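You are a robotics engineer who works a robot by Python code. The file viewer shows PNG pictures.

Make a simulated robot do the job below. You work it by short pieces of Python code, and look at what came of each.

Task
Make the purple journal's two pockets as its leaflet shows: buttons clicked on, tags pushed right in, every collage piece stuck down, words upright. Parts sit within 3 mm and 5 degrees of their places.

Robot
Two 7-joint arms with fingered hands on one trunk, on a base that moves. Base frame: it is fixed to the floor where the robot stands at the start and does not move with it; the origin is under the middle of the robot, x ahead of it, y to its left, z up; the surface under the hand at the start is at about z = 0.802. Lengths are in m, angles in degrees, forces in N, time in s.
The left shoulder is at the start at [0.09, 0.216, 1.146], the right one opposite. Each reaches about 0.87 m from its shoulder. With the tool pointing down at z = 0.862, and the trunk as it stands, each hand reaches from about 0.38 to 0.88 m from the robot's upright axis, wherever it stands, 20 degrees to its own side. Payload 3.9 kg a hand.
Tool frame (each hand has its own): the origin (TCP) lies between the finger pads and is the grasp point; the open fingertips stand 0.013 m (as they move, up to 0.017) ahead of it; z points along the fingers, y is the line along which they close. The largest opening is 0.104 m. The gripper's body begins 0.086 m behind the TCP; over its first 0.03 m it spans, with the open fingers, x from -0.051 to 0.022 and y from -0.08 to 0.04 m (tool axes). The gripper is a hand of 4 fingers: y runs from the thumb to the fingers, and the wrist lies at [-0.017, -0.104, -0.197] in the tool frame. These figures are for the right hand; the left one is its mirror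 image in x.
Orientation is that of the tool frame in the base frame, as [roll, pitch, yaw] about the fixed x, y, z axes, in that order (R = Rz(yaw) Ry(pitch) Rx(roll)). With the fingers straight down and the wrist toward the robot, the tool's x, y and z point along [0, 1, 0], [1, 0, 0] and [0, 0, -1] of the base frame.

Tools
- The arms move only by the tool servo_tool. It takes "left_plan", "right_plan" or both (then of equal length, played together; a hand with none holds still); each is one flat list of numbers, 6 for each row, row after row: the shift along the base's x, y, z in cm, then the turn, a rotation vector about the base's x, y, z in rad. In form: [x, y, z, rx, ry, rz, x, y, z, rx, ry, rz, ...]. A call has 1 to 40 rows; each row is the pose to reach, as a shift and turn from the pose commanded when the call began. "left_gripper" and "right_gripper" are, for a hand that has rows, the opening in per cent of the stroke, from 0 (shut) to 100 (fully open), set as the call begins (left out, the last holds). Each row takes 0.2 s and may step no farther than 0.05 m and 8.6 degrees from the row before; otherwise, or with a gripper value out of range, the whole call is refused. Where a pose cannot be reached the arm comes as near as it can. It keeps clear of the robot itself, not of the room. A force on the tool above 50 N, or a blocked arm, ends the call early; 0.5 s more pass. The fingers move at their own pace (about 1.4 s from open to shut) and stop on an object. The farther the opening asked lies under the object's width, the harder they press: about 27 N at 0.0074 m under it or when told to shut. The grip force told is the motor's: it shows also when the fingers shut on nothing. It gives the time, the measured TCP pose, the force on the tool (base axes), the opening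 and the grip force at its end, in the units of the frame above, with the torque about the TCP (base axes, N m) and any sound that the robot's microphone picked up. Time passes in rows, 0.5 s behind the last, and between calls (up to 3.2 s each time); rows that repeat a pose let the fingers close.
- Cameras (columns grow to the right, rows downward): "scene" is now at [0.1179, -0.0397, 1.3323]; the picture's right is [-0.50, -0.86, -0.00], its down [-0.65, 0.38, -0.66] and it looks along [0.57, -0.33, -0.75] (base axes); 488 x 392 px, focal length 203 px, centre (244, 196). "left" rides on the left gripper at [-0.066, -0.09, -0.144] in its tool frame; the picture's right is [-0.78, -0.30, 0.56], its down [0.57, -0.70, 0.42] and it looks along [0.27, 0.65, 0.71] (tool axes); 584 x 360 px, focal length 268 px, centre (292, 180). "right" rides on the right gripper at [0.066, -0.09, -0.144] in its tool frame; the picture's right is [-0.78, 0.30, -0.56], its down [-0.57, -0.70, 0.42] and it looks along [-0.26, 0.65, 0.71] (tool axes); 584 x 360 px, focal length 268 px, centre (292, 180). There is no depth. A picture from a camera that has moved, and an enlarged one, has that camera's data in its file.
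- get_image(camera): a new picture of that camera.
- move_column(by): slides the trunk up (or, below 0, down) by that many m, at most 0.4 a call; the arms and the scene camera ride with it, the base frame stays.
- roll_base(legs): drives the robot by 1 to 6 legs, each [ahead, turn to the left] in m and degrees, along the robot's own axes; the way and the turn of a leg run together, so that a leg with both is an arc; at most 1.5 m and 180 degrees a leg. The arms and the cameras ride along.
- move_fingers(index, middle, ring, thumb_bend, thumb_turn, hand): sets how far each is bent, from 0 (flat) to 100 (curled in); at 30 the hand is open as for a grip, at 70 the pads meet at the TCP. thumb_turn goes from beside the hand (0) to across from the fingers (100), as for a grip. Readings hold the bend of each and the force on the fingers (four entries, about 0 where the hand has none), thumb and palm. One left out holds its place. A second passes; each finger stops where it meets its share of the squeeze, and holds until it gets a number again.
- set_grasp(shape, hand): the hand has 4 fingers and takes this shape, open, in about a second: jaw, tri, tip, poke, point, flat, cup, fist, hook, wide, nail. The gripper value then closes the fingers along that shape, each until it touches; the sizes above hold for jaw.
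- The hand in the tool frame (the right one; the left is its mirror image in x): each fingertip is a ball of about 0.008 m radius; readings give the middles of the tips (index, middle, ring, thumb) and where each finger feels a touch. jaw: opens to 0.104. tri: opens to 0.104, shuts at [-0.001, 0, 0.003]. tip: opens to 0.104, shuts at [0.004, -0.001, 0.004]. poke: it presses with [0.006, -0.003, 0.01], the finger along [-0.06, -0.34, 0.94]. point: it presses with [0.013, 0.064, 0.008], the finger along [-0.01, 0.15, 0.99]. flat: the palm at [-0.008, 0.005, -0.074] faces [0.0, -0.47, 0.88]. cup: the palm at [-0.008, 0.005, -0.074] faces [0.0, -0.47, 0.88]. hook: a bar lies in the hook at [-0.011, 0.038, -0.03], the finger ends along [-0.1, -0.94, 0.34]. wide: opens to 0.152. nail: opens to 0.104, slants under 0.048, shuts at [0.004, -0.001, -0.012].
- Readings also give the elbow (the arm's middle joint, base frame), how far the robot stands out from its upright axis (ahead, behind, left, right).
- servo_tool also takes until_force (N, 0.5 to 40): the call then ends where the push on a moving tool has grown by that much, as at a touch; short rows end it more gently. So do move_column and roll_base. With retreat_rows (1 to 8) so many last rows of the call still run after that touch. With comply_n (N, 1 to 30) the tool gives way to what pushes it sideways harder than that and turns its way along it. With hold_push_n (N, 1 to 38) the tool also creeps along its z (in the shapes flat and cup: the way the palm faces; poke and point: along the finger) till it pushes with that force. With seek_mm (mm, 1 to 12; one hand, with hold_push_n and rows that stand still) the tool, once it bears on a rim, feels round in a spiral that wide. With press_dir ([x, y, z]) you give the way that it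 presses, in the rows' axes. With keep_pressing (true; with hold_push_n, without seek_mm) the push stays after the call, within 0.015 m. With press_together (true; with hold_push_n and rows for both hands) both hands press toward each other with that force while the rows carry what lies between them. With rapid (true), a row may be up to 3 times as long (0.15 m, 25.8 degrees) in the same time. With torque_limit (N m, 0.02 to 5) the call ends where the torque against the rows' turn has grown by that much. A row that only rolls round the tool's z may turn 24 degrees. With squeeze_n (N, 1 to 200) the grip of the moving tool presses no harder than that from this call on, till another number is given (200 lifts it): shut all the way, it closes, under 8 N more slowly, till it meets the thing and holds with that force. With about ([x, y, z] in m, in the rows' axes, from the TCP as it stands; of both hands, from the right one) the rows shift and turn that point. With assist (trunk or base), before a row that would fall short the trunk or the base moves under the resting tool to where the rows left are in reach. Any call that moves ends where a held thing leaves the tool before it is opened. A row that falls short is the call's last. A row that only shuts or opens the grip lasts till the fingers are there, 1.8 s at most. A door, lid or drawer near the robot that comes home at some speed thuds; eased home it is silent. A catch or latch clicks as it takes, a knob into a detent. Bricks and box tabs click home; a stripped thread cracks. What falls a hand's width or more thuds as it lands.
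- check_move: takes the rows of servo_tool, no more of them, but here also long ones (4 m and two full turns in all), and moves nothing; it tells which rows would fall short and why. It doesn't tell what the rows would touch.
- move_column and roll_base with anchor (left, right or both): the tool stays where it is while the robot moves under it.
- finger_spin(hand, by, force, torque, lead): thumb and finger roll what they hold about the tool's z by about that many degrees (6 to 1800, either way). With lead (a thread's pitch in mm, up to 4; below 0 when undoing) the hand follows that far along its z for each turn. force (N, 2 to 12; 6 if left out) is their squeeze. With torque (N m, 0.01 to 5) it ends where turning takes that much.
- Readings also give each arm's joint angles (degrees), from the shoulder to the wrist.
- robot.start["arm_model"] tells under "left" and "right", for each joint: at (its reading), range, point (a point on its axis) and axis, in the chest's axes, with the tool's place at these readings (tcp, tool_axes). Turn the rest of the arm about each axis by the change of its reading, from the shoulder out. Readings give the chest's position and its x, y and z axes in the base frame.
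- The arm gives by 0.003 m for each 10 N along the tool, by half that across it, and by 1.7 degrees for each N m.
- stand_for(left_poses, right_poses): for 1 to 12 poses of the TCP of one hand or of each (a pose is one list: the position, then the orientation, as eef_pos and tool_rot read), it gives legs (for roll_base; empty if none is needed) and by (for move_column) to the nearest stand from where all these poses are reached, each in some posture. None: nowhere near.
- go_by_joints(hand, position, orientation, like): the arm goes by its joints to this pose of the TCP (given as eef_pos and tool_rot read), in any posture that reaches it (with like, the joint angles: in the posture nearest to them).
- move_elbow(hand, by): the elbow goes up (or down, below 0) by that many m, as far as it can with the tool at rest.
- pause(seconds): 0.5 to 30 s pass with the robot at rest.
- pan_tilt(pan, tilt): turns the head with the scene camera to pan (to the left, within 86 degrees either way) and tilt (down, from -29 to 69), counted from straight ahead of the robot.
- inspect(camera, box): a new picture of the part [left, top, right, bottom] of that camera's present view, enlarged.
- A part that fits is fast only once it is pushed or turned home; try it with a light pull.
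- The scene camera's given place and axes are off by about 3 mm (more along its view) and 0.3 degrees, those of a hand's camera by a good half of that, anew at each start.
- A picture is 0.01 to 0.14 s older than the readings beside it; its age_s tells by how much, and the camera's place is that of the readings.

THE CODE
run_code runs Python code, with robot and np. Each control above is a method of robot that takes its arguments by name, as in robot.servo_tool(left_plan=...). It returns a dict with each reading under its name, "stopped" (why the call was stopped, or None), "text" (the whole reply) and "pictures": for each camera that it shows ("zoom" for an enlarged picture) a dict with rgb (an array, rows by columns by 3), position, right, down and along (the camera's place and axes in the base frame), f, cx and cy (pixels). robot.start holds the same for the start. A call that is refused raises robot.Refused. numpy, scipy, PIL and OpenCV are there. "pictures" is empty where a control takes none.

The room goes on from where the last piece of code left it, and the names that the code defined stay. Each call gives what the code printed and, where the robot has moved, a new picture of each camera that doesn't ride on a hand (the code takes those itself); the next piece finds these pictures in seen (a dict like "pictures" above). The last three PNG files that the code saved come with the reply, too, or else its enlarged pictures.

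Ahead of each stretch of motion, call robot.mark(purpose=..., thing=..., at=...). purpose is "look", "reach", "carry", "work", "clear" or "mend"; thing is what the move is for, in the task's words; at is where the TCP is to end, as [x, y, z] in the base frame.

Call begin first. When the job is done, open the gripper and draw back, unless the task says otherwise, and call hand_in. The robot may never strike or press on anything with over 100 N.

Request:
begin()

```text
The code runs in /workdir/runs/start0.
t: 0.0
left_eef_pos: [0.6034, -0.0636, 1.1148]
left_tool_rot: [-180.0, 0.1, 89.9]
left_wrist_force: [0.3, 0.4, 0.4]
left_torque: [-0.01, 0.01, -0.01]
left_finger_gap: 0.1037
left_gripper_force: 0.0
left_shape: jaw
left_bend: [30.0, 30.0, 30.0, 30.0, 98.0]
left_finger forces: [0.0, 0.1, 0.1, 0.0, 0.1, 0.0]
left_fingertips: [[-0.0119, 0.0585, 0.0031], [0.0109, 0.0597, 0.0034], [0.0349, 0.0607, -0.0006], [-0.0001, -0.0603, 0.0005]]
left_joint angles: [100.8, 35.2, -61.2, 73.3, -111.5, 89.5, -122.7]
left_elbow: [0.3659, 0.2606, 1.2288]
right_eef_pos: [0.3441, -0.4998, 1.0318]
right_tool_rot: [-180.0, 0.0, 90.0]
right_wrist_force: [0.4, 0.4, 0.1]
right_torque: [0.0, 0.0, 0.0]
right_finger_gap: 0.1038
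right_gripper_force: 0.2
right_shape: jaw
right_bend: [30.0, 30.0, 30.0, 30.0, 98.0]
right_finger forces: [0.1, 0.0, 0.1, 0.1, 0.0, 0.0]
right_fingertips: [[0.0123, 0.059, 0.0025], [-0.0101, 0.0601, 0.0041], [-0.035, 0.0593, -0.0004], [-0.0004, -0.0602, 0.0014]]
right_joint angles: [-32.9, 57.9, 63.5, 133.6, 83.9, -90.5, 8.2]
right_elbow: [-0.0415, -0.475, 1.0175]
trunk travel left (down, up): [-0.575, 0.365]
robot x, y, heading: [0.0012, 0.0014, -0.2]
stands out: [0.68, 0.235, 0.33, 0.554]
chest position: [0.0012, 0.0, 1.1212]
chest axes: [[1.0, 0.0, -0.0001], [0.0, 1.0, 0.0002], [0.0001, -0.0002, 1.0]]
head pan, tilt: [-30.2, 48.6]
at 0 s; pictures: scene
```

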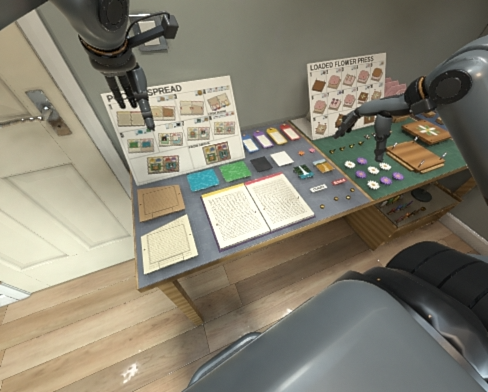

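```python
from PIL import Image
import json
print(robot.start.keys())
print(robot.start['arm_model'])
def save(p,name,scale=1):
    im=Image.fromarray(p['rgb'].astype('uint8'))
    if scale!=1: im=im.resize((int(im.width*scale),int(im.height*scale)),Image.LANCZOS)
    im.save(name)
r=robot.inspect(camera='scene',box=[100,70,250,190])
p=r['pictures']['zoom']; print({k:v for k,v in p.items() if k!='rgb'},p['rgb'].shape)
save(p,'a.png')
r=robot.inspect(camera='scene',box=[130,110,380,290]); save(r['pictures']['zoom'],'b.png')
r=robot.get_image(camera='left'); save(r['pictures']['left'],'c.png',2)
```

```text
dict_keys(['stopped', 'text', 't', 'left_eef_pos', 'left_tool_rot', 'left_wrist_force', 'left_torque', 'left_finger_gap', 'left_gripper_force', 'left_shape', 'left_bend', 'left_finger forces', 'left_fingertips', 'left_joint angles', 'left_elbow', 'right_eef_pos', 'right_tool_rot', 'right_wrist_force', 'right_torque', 'right_finger_gap', 'right_gripper_force', 'right_shape', 'right_bend', 'right_finger forces', 'right_fingertips', 'right_joint angles', 'right_elbow', 'trunk travel left (down, up)', 'robot x, y, heading', 'stands out', 'chest position', 'chest axes', 'head pan, tilt', 'pictures', 'arm_model'])
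{'left': {'at': [100.75, 35.19, -61.24, 73.32, -111.51, 89.46, -122.71], 'range': [[-66.0, 170.0], [-23.0, 147.0], [-147.0, 147.0], [2.0, 144.0], [-164.0, 164.0], [-115.0, 115.0], [-172.0, 172.0]], 'point': [[0.0698, 0.1537, 0.0001], [0.09, 0.216, 0.0233], [0.1711, 0.2371, 0.046], [0.3654, 0.2579, 0.1064], [0.4383, 0.1812, 0.1463], [0.4982, -0.047, 0.1888], [0.5313, -0.047, 0.1449]], 'axis': [[0.0, -0.9554, -0.2954], [-0.1867, -0.2902, 0.9386], [-0.9343, -0.2429, -0.261], [0.3098, -0.191, -0.9314], [-0.4371, 0.8414, -0.3179], [0.6719, 0.5404, 0.5064], [-0.6019, 0.0002, 0.7985]], 'slides': [False, False, False, False, False, False, False], 'tcp': [0.6027, -0.0639, -0.0077], 'tool_axes': [[0.0001, 1.0, -0.0002], [1.0, -0.0001, 0.0001], [0.0001, -0.0002, -1.0]]}, 'right': {'at': [-32.93, 57.92, 63.48, 133.56, 83.85, -90.48, 8.2], 'range': [[-66.0, 170.0], [-23.0, 147.0], [-147.0, 147.0], [2.0, 144.0], [-164.0, 164.0], [-115.0, 115.0], [-172.0, 172.0]], 'point': [[0.0698, -0.1534, 0.0001], [0.0587, -0.2219, 0.0033], [0.023, -0.2923, -0.0327], [-0.0398, -0.4737, -0.1036], [0.0512, -0.4874, -0.0379], [0.2402, -0.5152, 0.107], [0.2733, -0.5152, 0.063]], 'axis': [[0.0, -0.9553, 0.2957], [-0.8394, 0.1607, 0.5191], [-0.4118, -0.8114, -0.4147], [-0.5928, -0.1071, 0.7982], [0.7854, 0.1428, 0.6024], [0.114, -0.9898, 0.086], [0.6019, -0.0001, -0.7986]], 'slides': [False, False, False, False, False, False, False], 'tcp': [0.3447, -0.4985, -0.0896], 'tool_axes': [[-0.0001, 1.0, -0.0001], [1.0, 0.0001, 0.0001], [0.0001, -0.0001, -1.0]]}}
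{'position': array([ 0.1179, -0.0397,  1.3323]), 'right': array([-5.035e-01, -8.640e-01, -1.000e-04]), 'down': array([-0.6481,  0.3777, -0.6613]), 'along': array([ 0.5714, -0.3329, -0.7501]), 'f': 659.4, 'cx': 468.5, 'cy': 410.7, 'age_s': 0.036} (392, 488, 3)
at 0 s; pictures: a.png, b.png, c.png
```

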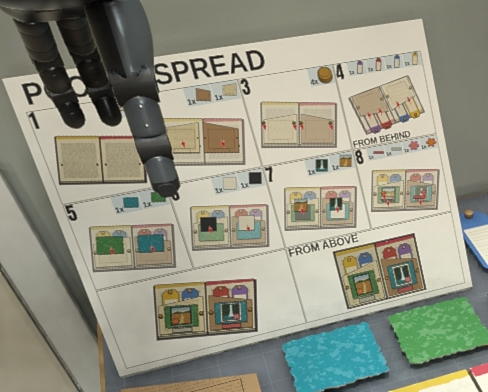

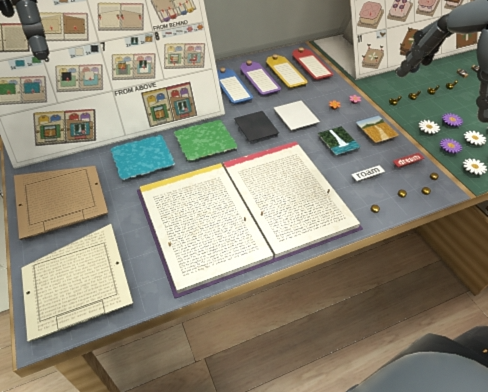

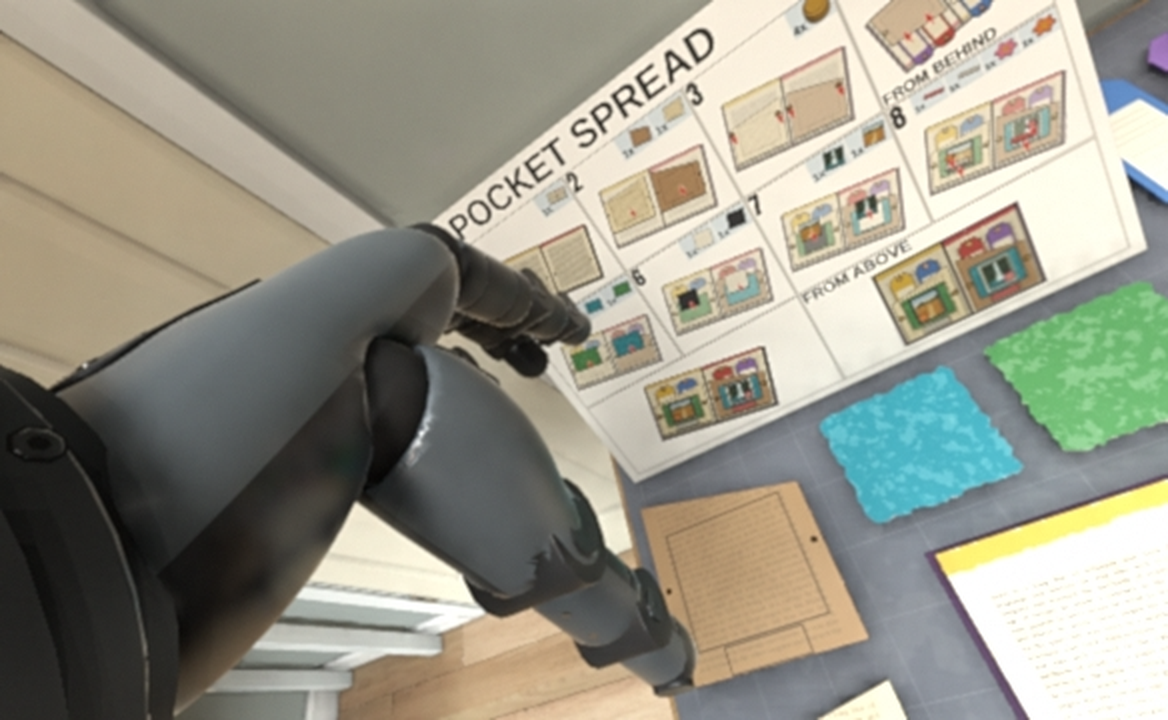

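```python
def zoom(cam,box,name=None,scale=2):
    r=robot.inspect(camera=cam,box=[int(b) for b in box]); p=r['pictures']['zoom']
    if name: save(p,name,scale)
    return p
zoom('left',[245,65,375,145],'a.png')
zoom('left',[345,0,475,80],'b.png')
zoom('left',[420,0,550,100],'c.png')
```

```text
at 0 s; pictures: a.png, b.png, c.png
```

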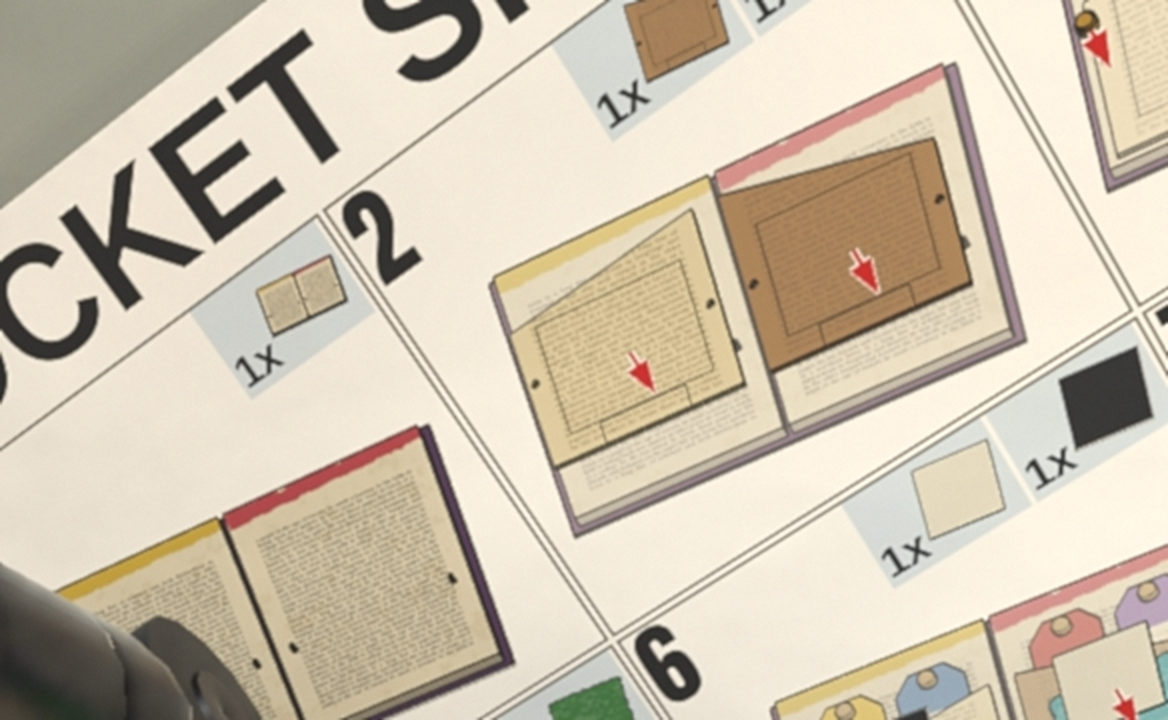

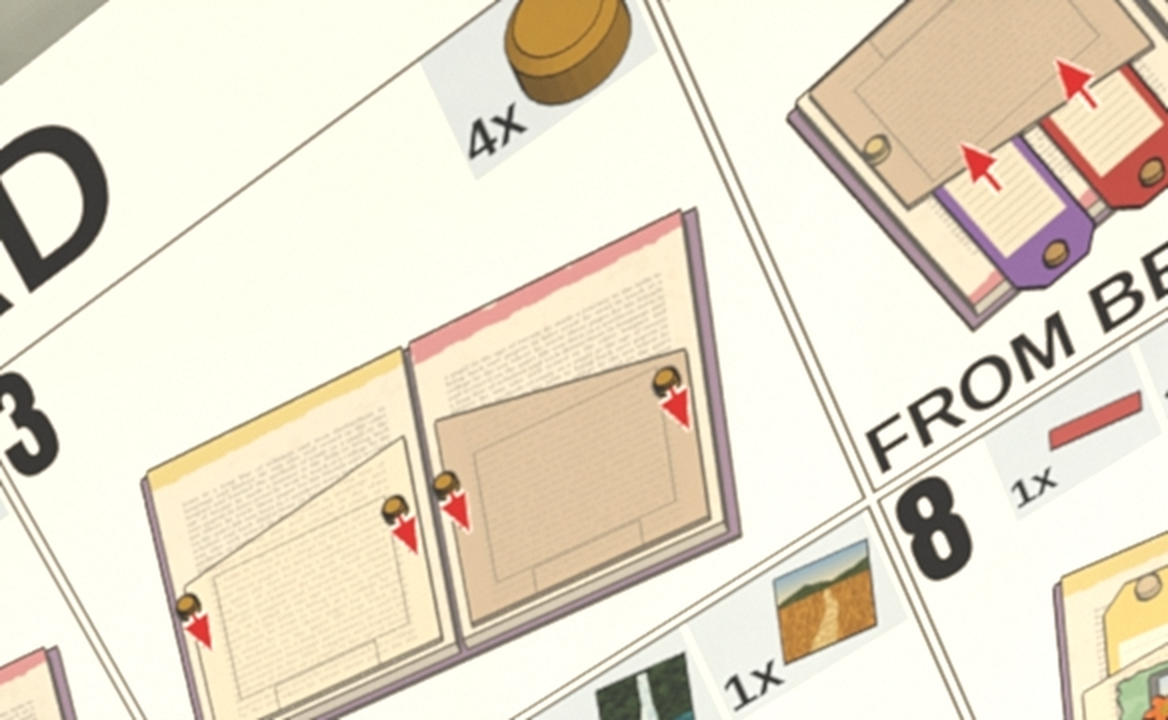

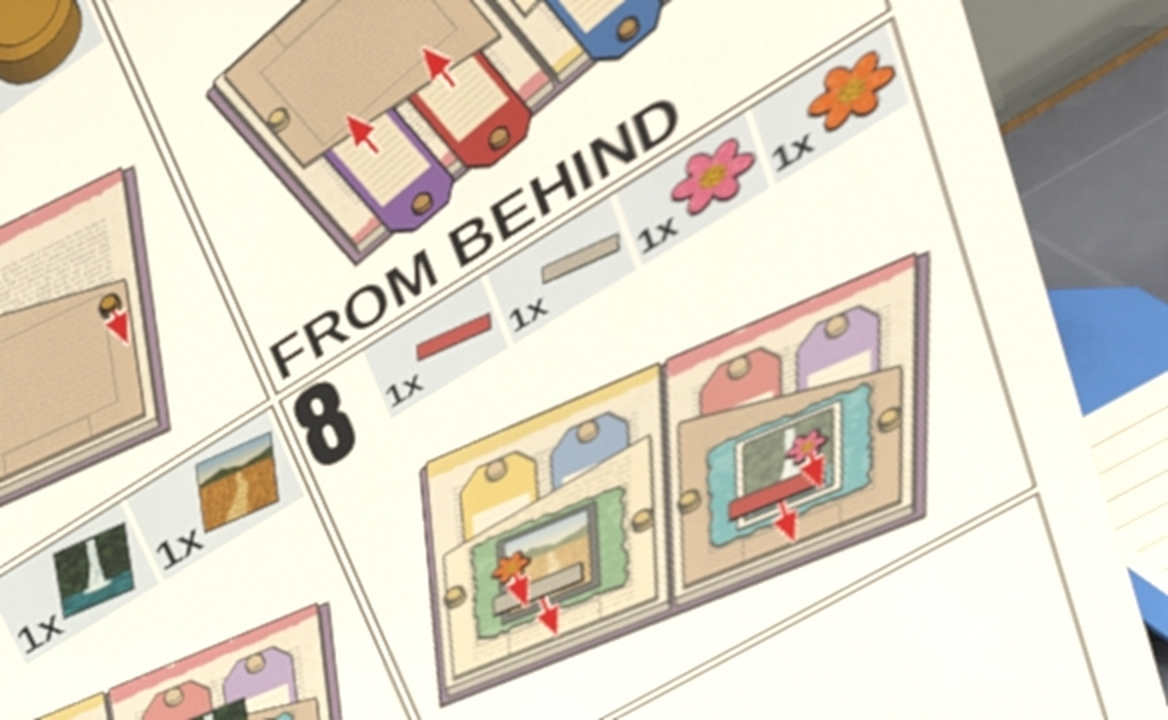

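```python
zoom('left',[275,110,405,190],'a.png')
zoom('left',[425,95,545,175],'b.png')
zoom('left',[305,165,405,225],'c.png')
```

```text
at 0 s; pictures: a.png, b.png, c.png
```

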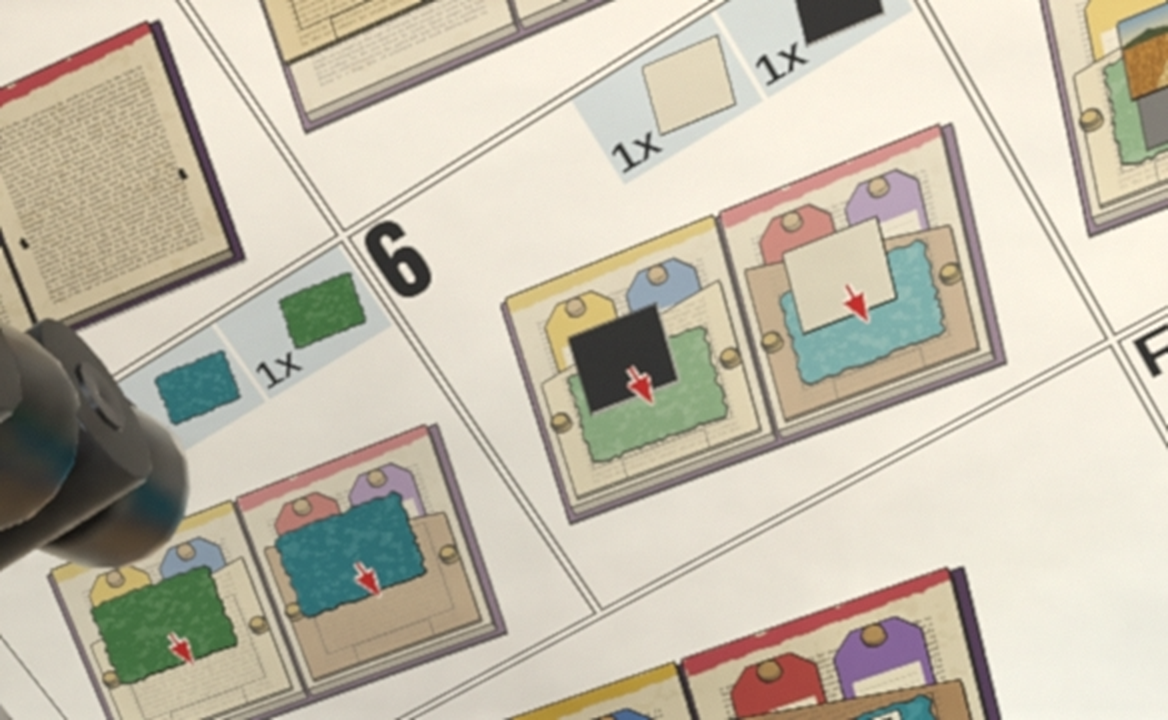

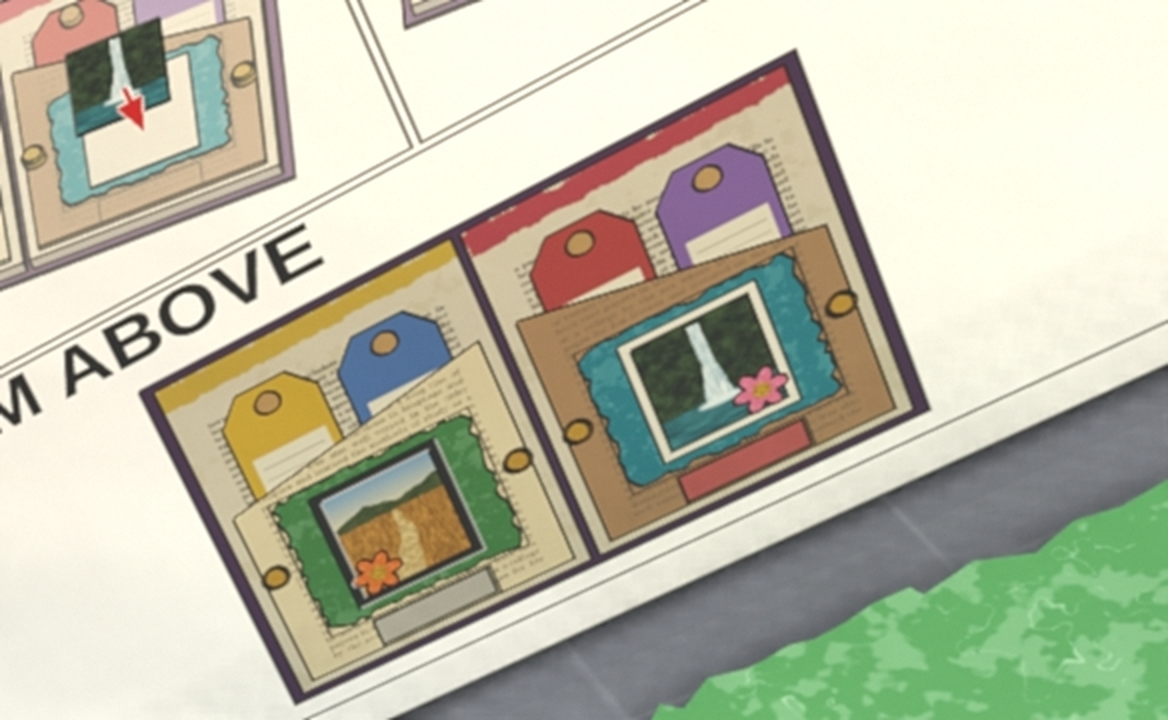

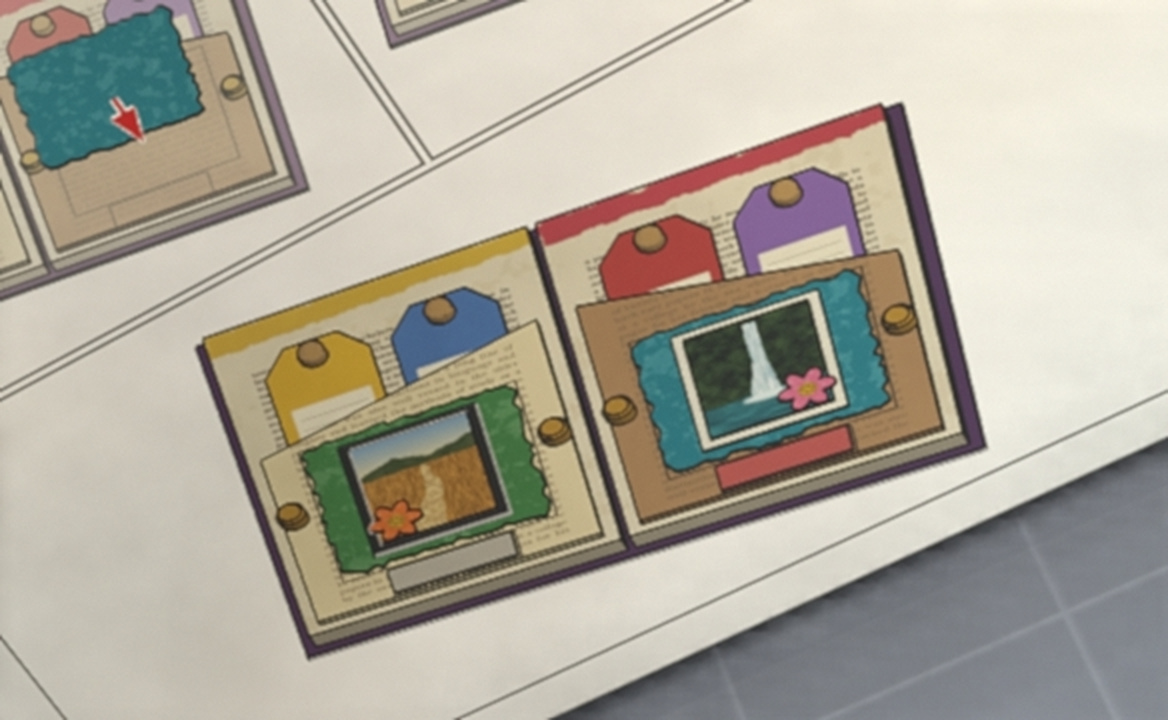

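```python
zoom('scene',[130,175,230,280],'a.png')
zoom('scene',[280,135,370,215],'b.png')
zoom('scene',[235,115,315,180],'c.png')
```

```text
at 0 s; pictures: a.png, b.png, c.png
```

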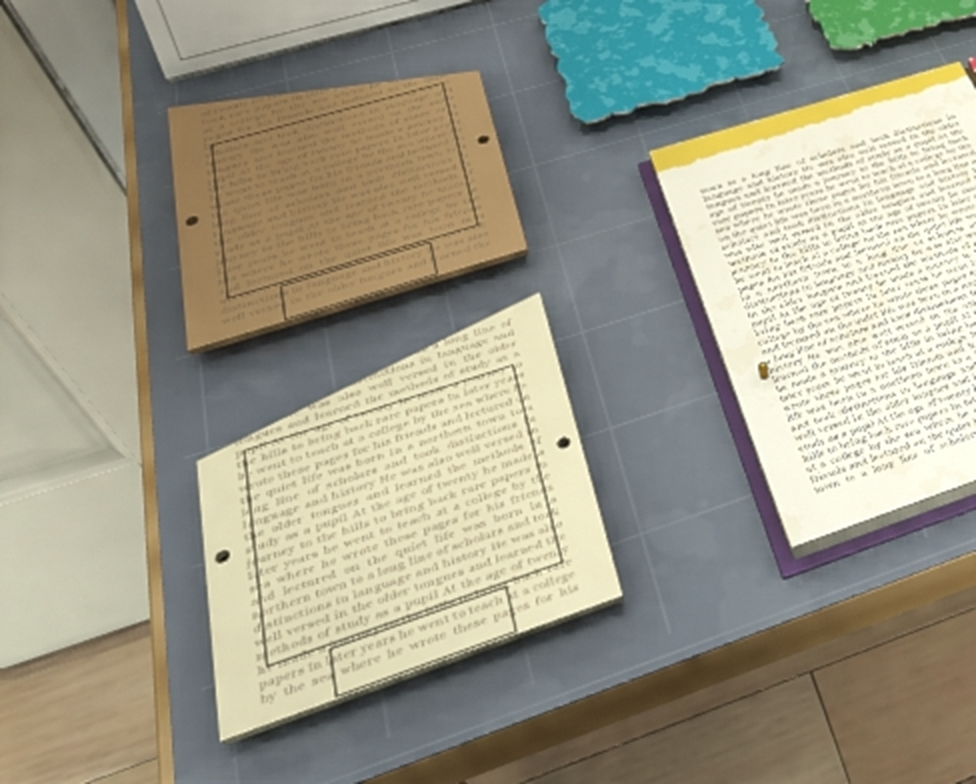

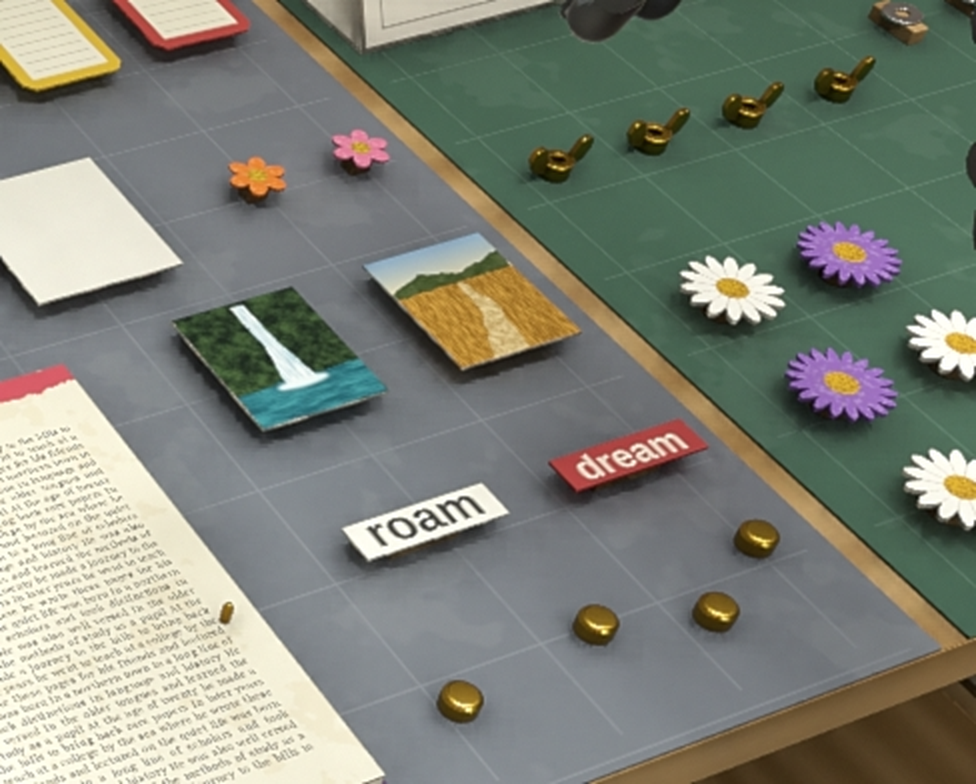

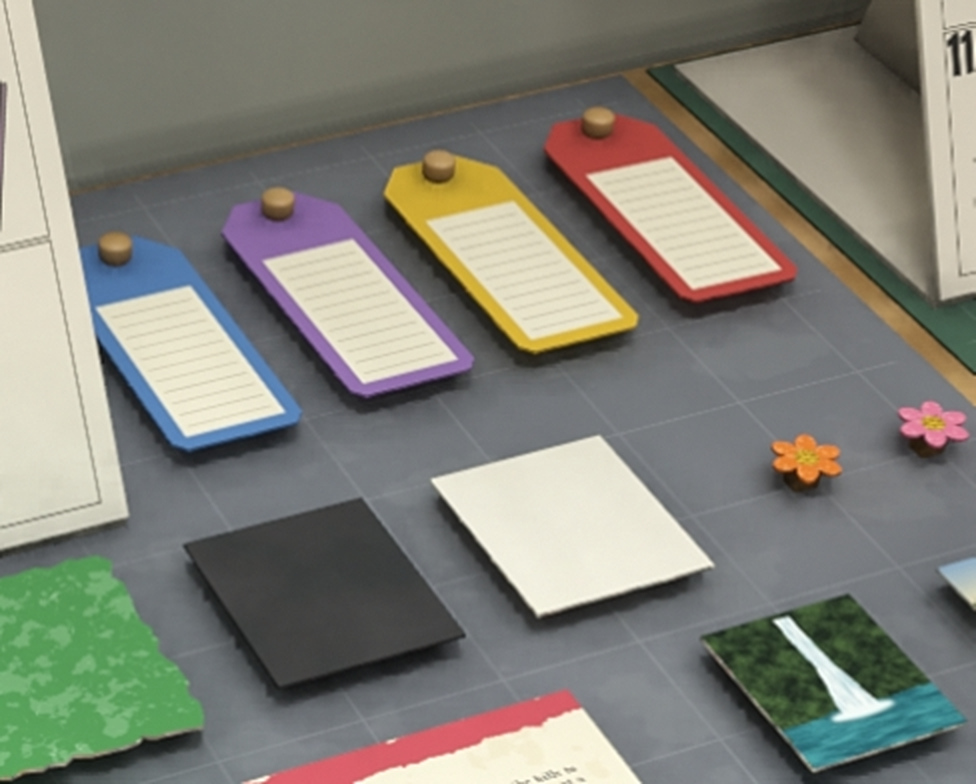

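```python
r=robot.get_image(camera='right'); save(r['pictures']['right'],'a.png',2)
print({k:v for k,v in r['pictures']['right'].items() if k!='rgb'})
zoom('scene',[195,165,325,255],'b.png')
zoom('left',[300,220,460,360],'c.png')
```

```text
{'position': array([ 0.2545, -0.4344,  1.1757]), 'right': array([ 0.2964, -0.7759,  0.5568]), 'down': array([-0.7018, -0.5724, -0.4242]), 'along': array([ 0.6479, -0.265 , -0.7142]), 'f': 268.5, 'cx': 292.0, 'cy': 180.0, 'age_s': 0.027}
at 0 s; pictures: a.png, b.png, c.png
```

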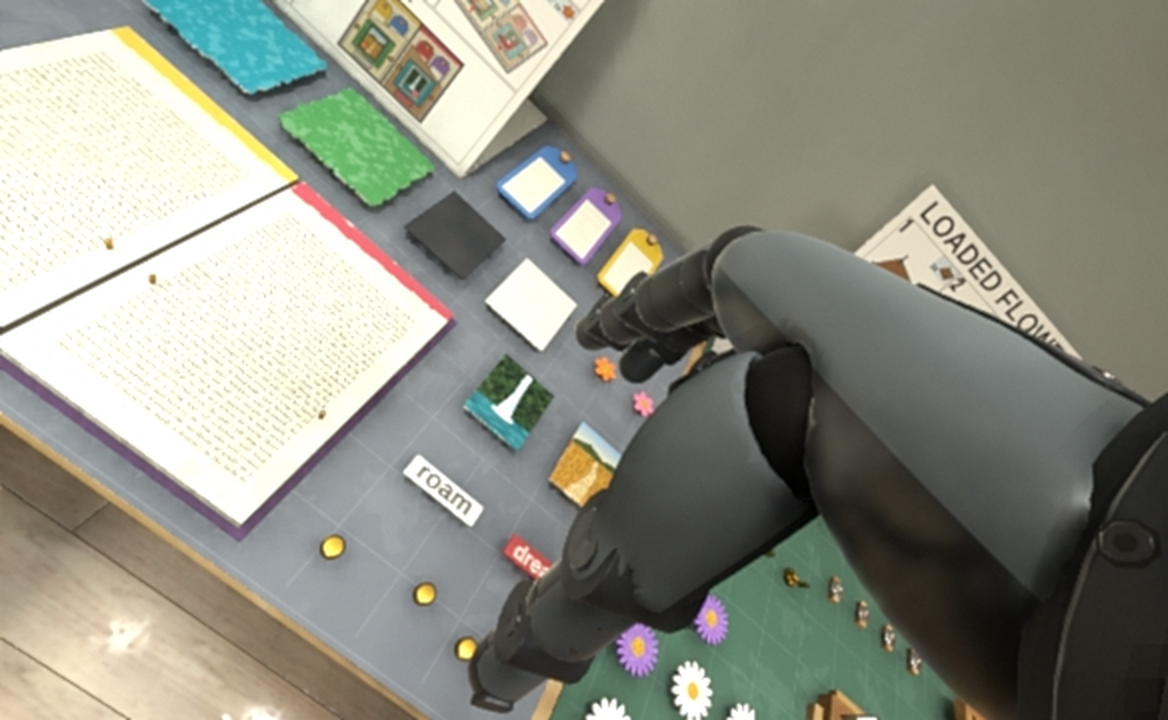

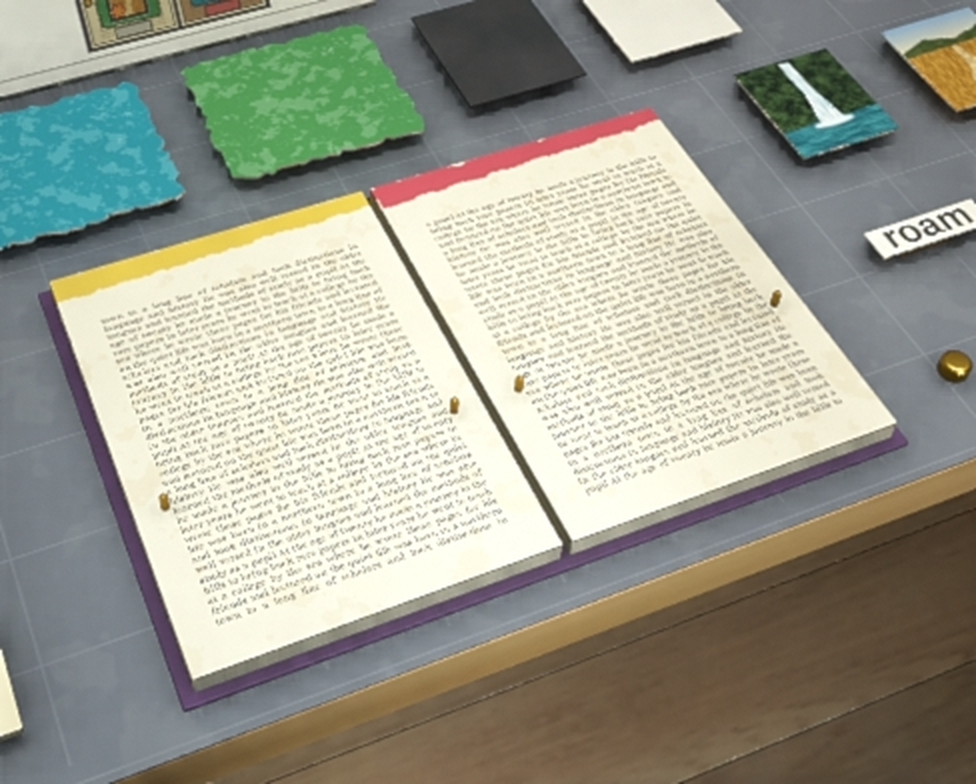

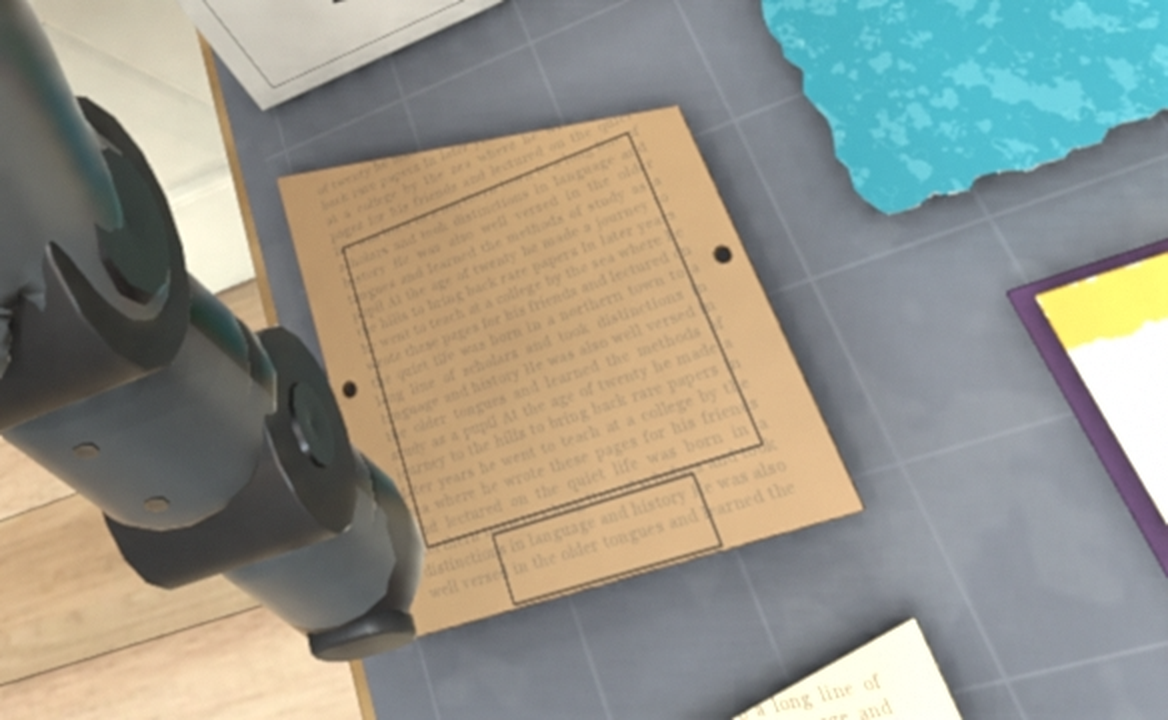

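```python
import cv2
def proj(p,P):
    P=np.asarray(P,float); d=P-p['position']
    z=d@p['along']
    return np.stack([p['cx']+p['f']*(d@p['right'])/z, p['cy']+p['f']*(d@p['down'])/z],-1)
def ray(p,uv):
    uv=np.asarray(uv,float)
    d=p['along']+((uv[...,0:1]-p['cx'])/p['f'])*p['right']+((uv[...,1:2]-p['cy'])/p['f'])*p['down']
    return d
def back(p,uv,z):
    d=ray(p,uv); t=(z-p['position'][2])/d[...,2:3]
    return p['position']+t*d
def tiles(cam,box,tw=None):
    W,H=(488,392) if cam=='scene' else (584,360)
    if tw is None: tw=W/6
    th=tw*H/W
    l,t,r,b=box; out=[]
    nx=max(1,int(np.ceil((r-l-tw)/(tw*0.9)))+1); ny=max(1,int(np.ceil((b-t-th)/(th*0.9)))+1)
    for j in range(ny):
        for i in range(nx):
            x0=l+(r-l-tw)*(i/(nx-1) if nx>1 else .5); y0=t+(b-t-th)*(j/(ny-1) if ny>1 else .5)
            x0=min(max(x0,0),W-tw); y0=min(max(y0,0),H-th)
            out.append(zoom(cam,[round(x0),round(y0),round(x0+tw),round(y0+th)]))
    return out
def ortho(ps,x0,x1,y0,y1,z,res=0.0005):
    # picture: up=+x, right=-y
    xs=np.arange(x1,x0,-res); ys=np.arange(y1,y0,-res)
    X,Y=np.meshgrid(xs,ys,indexing='ij')
    P=np.stack([X,Y,np.full_like(X,z)],-1)
    out=np.zeros(X.shape+(3,),np.uint8); best=np.zeros(X.shape)
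    for p in ps:
        uv=proj(p,P); H,W=p['rgb'].shape[:2]
        m=np.minimum(np.minimum(uv[...,0],W-uv[...,0]),np.minimum(uv[...,1],H-uv[...,1]))
        m[((P-p['position'])@p['along'])<=0]=-1
        im=cv2.remap(p['rgb'].astype(np.uint8),(uv[...,0]-.5).astype(np.float32),(uv[...,1]-.5).astype(np.float32),cv2.INTER_CUBIC)
        s=m>best; out[s]=im[s]; best[s]=m[s]
    return out
S0=tiles('scene',[125,110,385,295])
print(len(S0), [ (round(p['f']),p['cx'],p['cy']) for p in S0[:3]], S0[0]['rgb'].shape)
o=ortho(S0,0.2,0.9,-0.7,0.2,0.802,0.0007)
Image.fromarray(o).save('a.png')
```

```text
16 [(1221, 716.9, 518.3), (1221, 355.5, 518.3), (1221, 0.0, 518.3)] (392, 488, 3)
at 0 s; pictures: a.png
```

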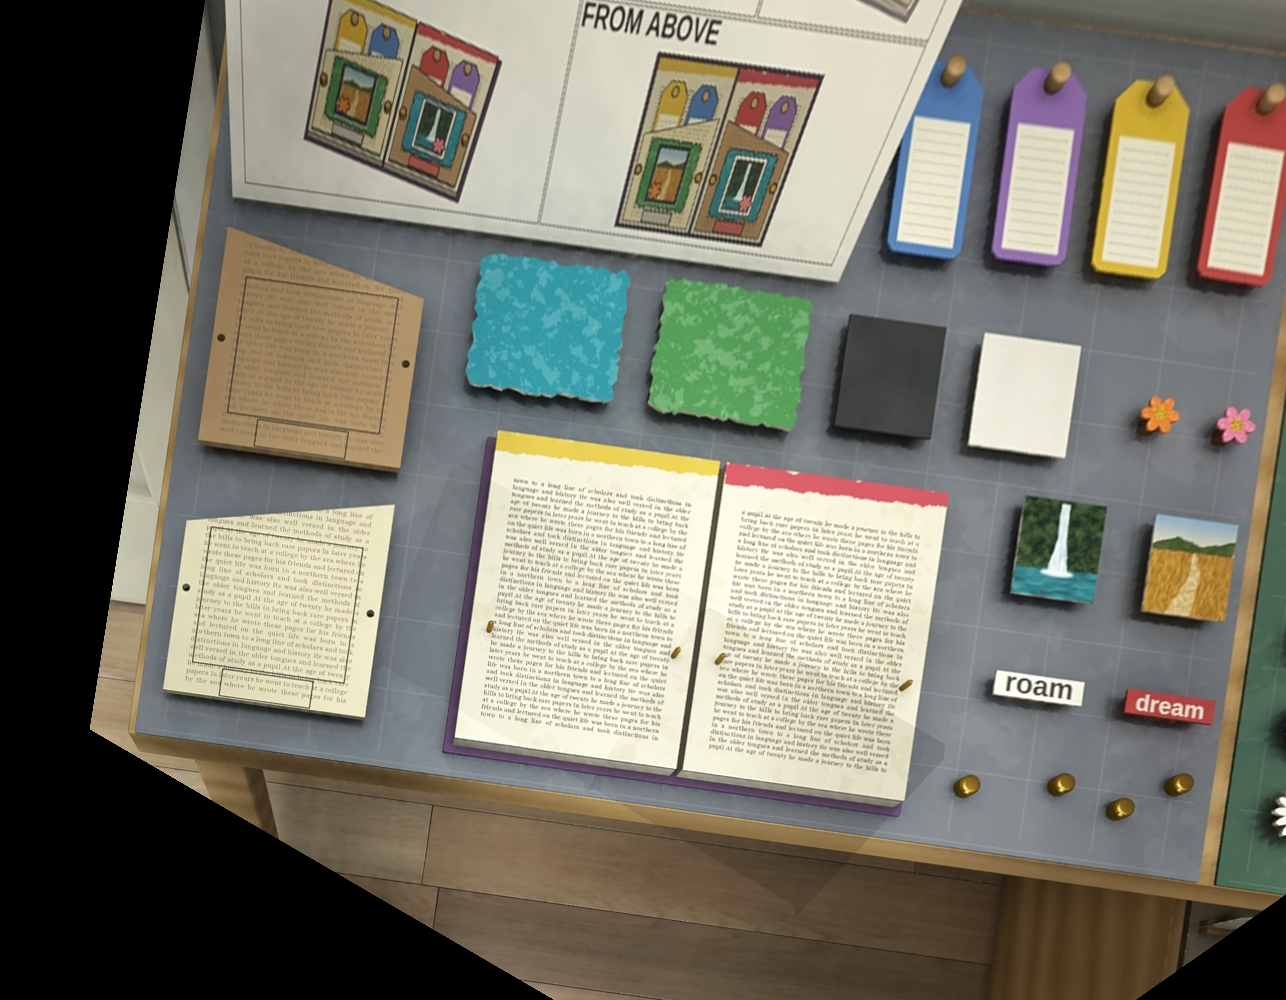

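```python
L0=tiles('left',[300,0,584,360])
R0=tiles('right',[0,0,360,360])
print(len(L0),len(R0))
Image.fromarray(ortho(L0,0.2,0.9,-0.7,0.2,0.802,0.0007)).save('a.png')
Image.fromarray(ortho(R0,0.2,0.9,-0.7,0.2,0.802,0.0007)).save('b.png')
print(L0[0]['position'],R0[0]['position'])
```

```text
28 28
[ 0.5132 -0.1294  1.2572] [ 0.2545 -0.4344  1.1757]
at 0 s; pictures: a.png, b.png
```

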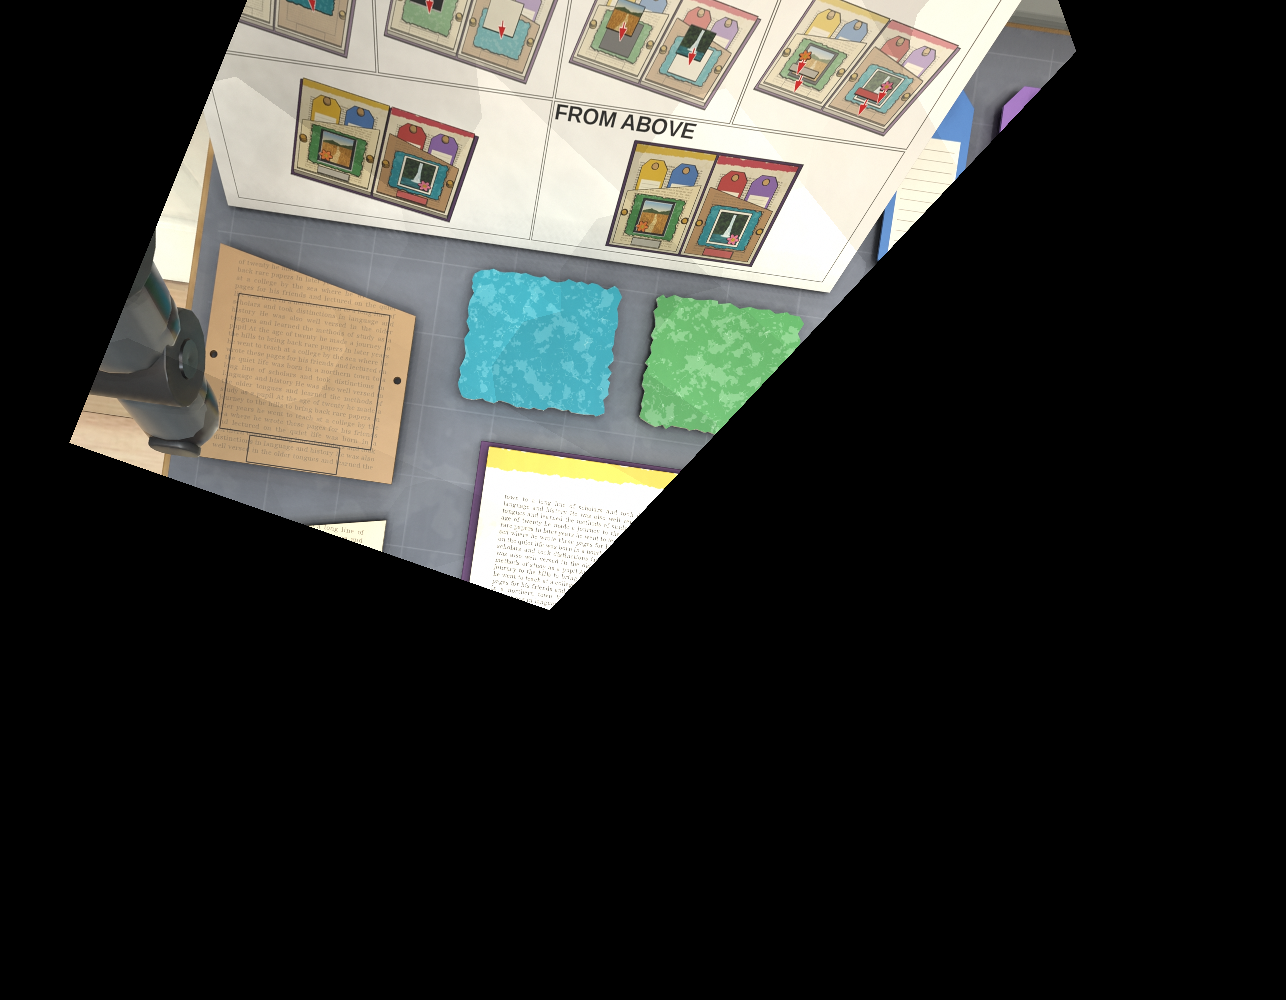

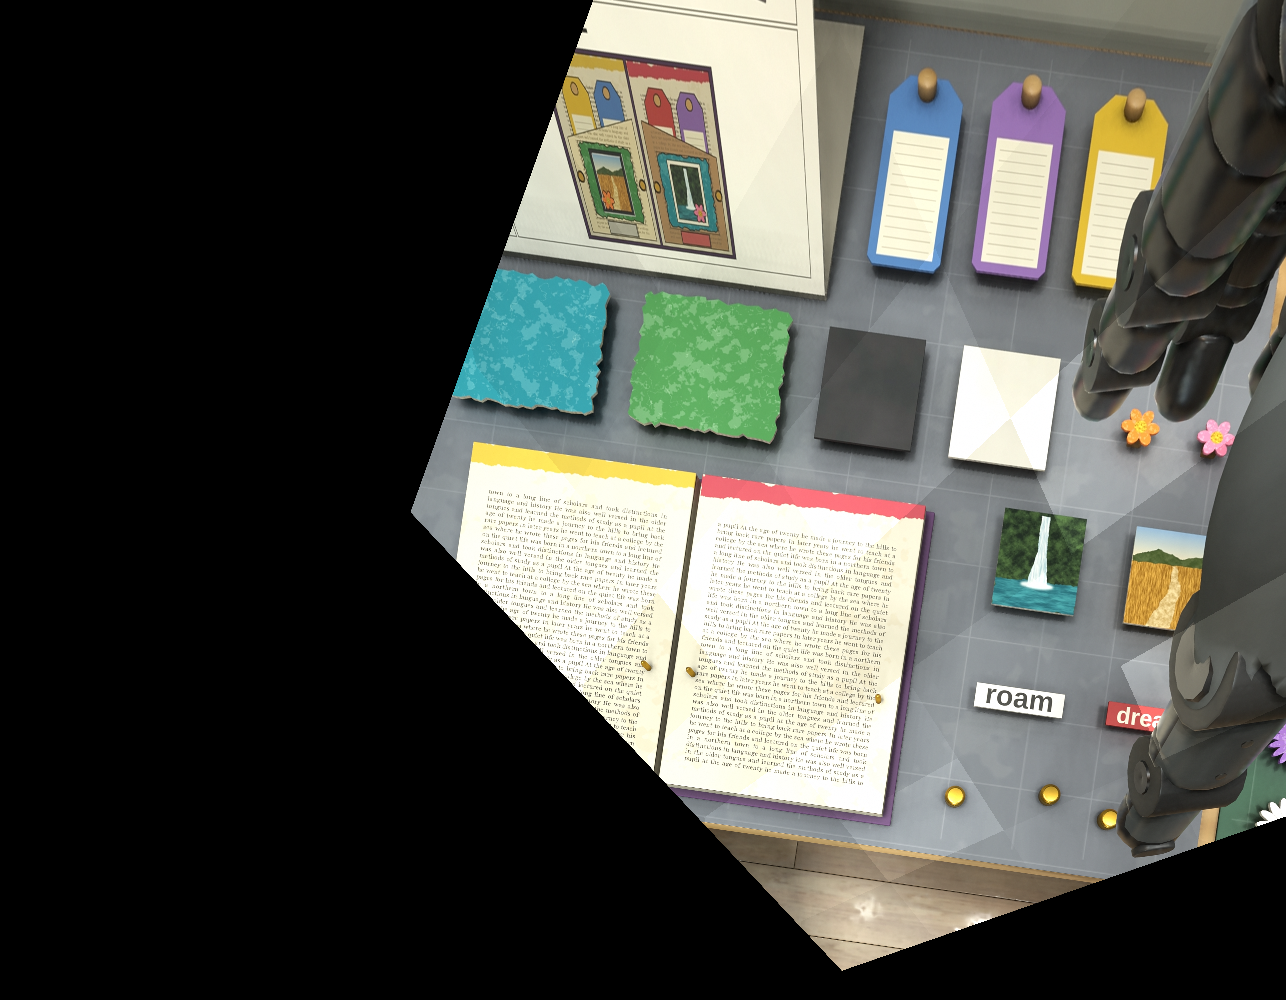

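```python
from scipy.spatial.transform import Rotation as Rot
from scipy.optimize import least_squares
sift=cv2.SIFT_create(nfeatures=0,contrastThreshold=0.015)
def feats(ps,box,z,res=0.0004):
    o=ortho(ps,*box,z,res); g=cv2.cvtColor(o,cv2.COLOR_RGB2GRAY)
    m=cv2.erode((o.sum(-1)>0).astype(np.uint8),np.ones((15,15)))
    k,d=sift.detectAndCompute(g,m)
    P=np.array([[box[1]-q.pt[1]*res,box[3]-q.pt[0]*res,z] for q in k])
    return P,d
def match(A,B,maxd=0.03):
    from scipy.spatial import cKDTree
    T=cKDTree(B[0][:,:2]); out=[]
    for i,p in enumerate(A[0]):
        c=T.query_ball_point(p[:2],maxd)
        if len(c)<2: continue
        d=np.linalg.norm(B[1][c]-A[1][i],axis=1); o=np.argsort(d)
        if d[o[0]]<0.6*d[o[1]] and d[o[0]]<220: out.append((i,c[o[0]]))
    return np.array(out)
box=(0.25,0.9,-0.72,0.15)
FS,FL,FR=feats(S0,box,0.808),feats(L0,box,0.808),feats(R0,box,0.808)
def tri2(c1,d1,c2,d2):
    d1=d1/np.linalg.norm(d1,axis=-1,keepdims=True); d2=d2/np.linalg.norm(d2,axis=-1,keepdims=True)
    w=c1-c2; b=(d1*d2).sum(-1); d=(d1*w).sum(-1); e=(d2*w).sum(-1)
    s=(b*e-d)/(1-b*b); t=(e-b*d)/(1-b*b)
    p1=c1+s[:,None]*d1; p2=c2+t[:,None]*d2
    n=np.cross(d1,d2); n/=np.linalg.norm(n,axis=1,keepdims=True)
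    return (p1+p2)/2,((p1-p2)*n).sum(-1)
import matplotlib; matplotlib.use('Agg'); import matplotlib.pyplot as plt
fig,ax=plt.subplots(3,2,figsize=(14,14))
for k,(A,B,a,b) in enumerate([(FS,FR,S0,R0),(FS,FL,S0,L0),(FL,FR,L0,R0)]):
    m=match(A,B); c1=a[0]['position']; c2=b[0]['position']
    P,e=tri2(c1,A[0][m[:,0]]-c1,c2,B[0][m[:,1]]-c2)
    print(len(m),np.median(e))
    s=ax[k,0].scatter(-P[:,1],P[:,0],c=P[:,2],vmin=0.80,vmax=0.83,s=6,cmap='nipy_spectral'); plt.colorbar(s)
    s=ax[k,1].scatter(-P[:,1],P[:,0],c=e,vmin=-0.008,vmax=0.008,s=6,cmap='jet'); plt.colorbar(s)
plt.tight_layout(); plt.savefig('a.png',dpi=90)
```

```text
Traceback (most recent call last):
  File "code8", line 29, in <module>
    import matplotlib; matplotlib.use('Agg'); import matplotlib.pyplot as plt
    ^^^^^^^^^^^^^^^^^
ModuleNotFoundError: No module named 'matplotlib'
at 0 s; pictures: none, as the robot has not moved
```

```python
regs={'brown':(0.655,-0.015,0.055),'teal':(0.665,-0.18,0.04),'green':(0.645,-0.305,0.04),'pageL':(0.48,-0.205,0.07),'pageR':(0.455,-0.365,0.07),'water':(0.51,-0.535,0.025),'wheat':(0.498,-0.625,0.025),'roam':(0.415,-0.52,0.028),'blue':(0.76,-0.445,0.03),'purple':(0.76,-0.52,0.03),'yellow':(0.755,-0.59,0.03),'flo':(0.605,-0.605,0.02)}
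MM={}
for nm,(A,B,a,b) in {'SR':(FS,FR,S0,R0),'SL':(FS,FL,S0,L0),'LR':(FL,FR,L0,R0)}.items():
    m=match(A,B); c1=a[0]['position']; c2=b[0]['position']
    P,e=tri2(c1,A[0][m[:,0]]-c1,c2,B[0][m[:,1]]-c2)
    MM[nm]=(A[0][m[:,0]],B[0][m[:,1]],P,e)
    print(nm,len(m),np.median(e))
    for n,(x,y,r) in regs.items():
        s=np.hypot(P[:,0]-x,P[:,1]-y)<r
        if s.sum()>1: print('   ',n,s.sum(),np.round(np.median(P[s,2]),4),np.round(np.median(e[s]),4))
zoom('right',[190,215,260,270],'a.png')
zoom('scene',[135,205,205,278],'b.png')
zoom('right',[240,60,340,135],'c.png')
```

```text
SR 2108 0.00543000359012716
    teal 93 0.8177 0.0064
    green 117 0.818 0.0065
    pageL 539 0.8211 0.0055
    pageR 598 0.822 0.0053
    water 31 0.8199 0.006
    wheat 11 0.8211 0.006
    roam 35 0.8216 0.0051
SL 578 -0.003726594717189053
    brown 34 0.8193 -0.0019
    teal 93 0.8177 -0.0033
    green 97 0.8172 -0.0043
    pageL 116 0.8178 -0.0041
LR 955 0.004158627963112739
    teal 236 0.8098 0.0043
    green 285 0.8096 0.0036
    pageL 180 0.8117 0.0045
at 0 s; pictures: a.png, b.png, c.png
```

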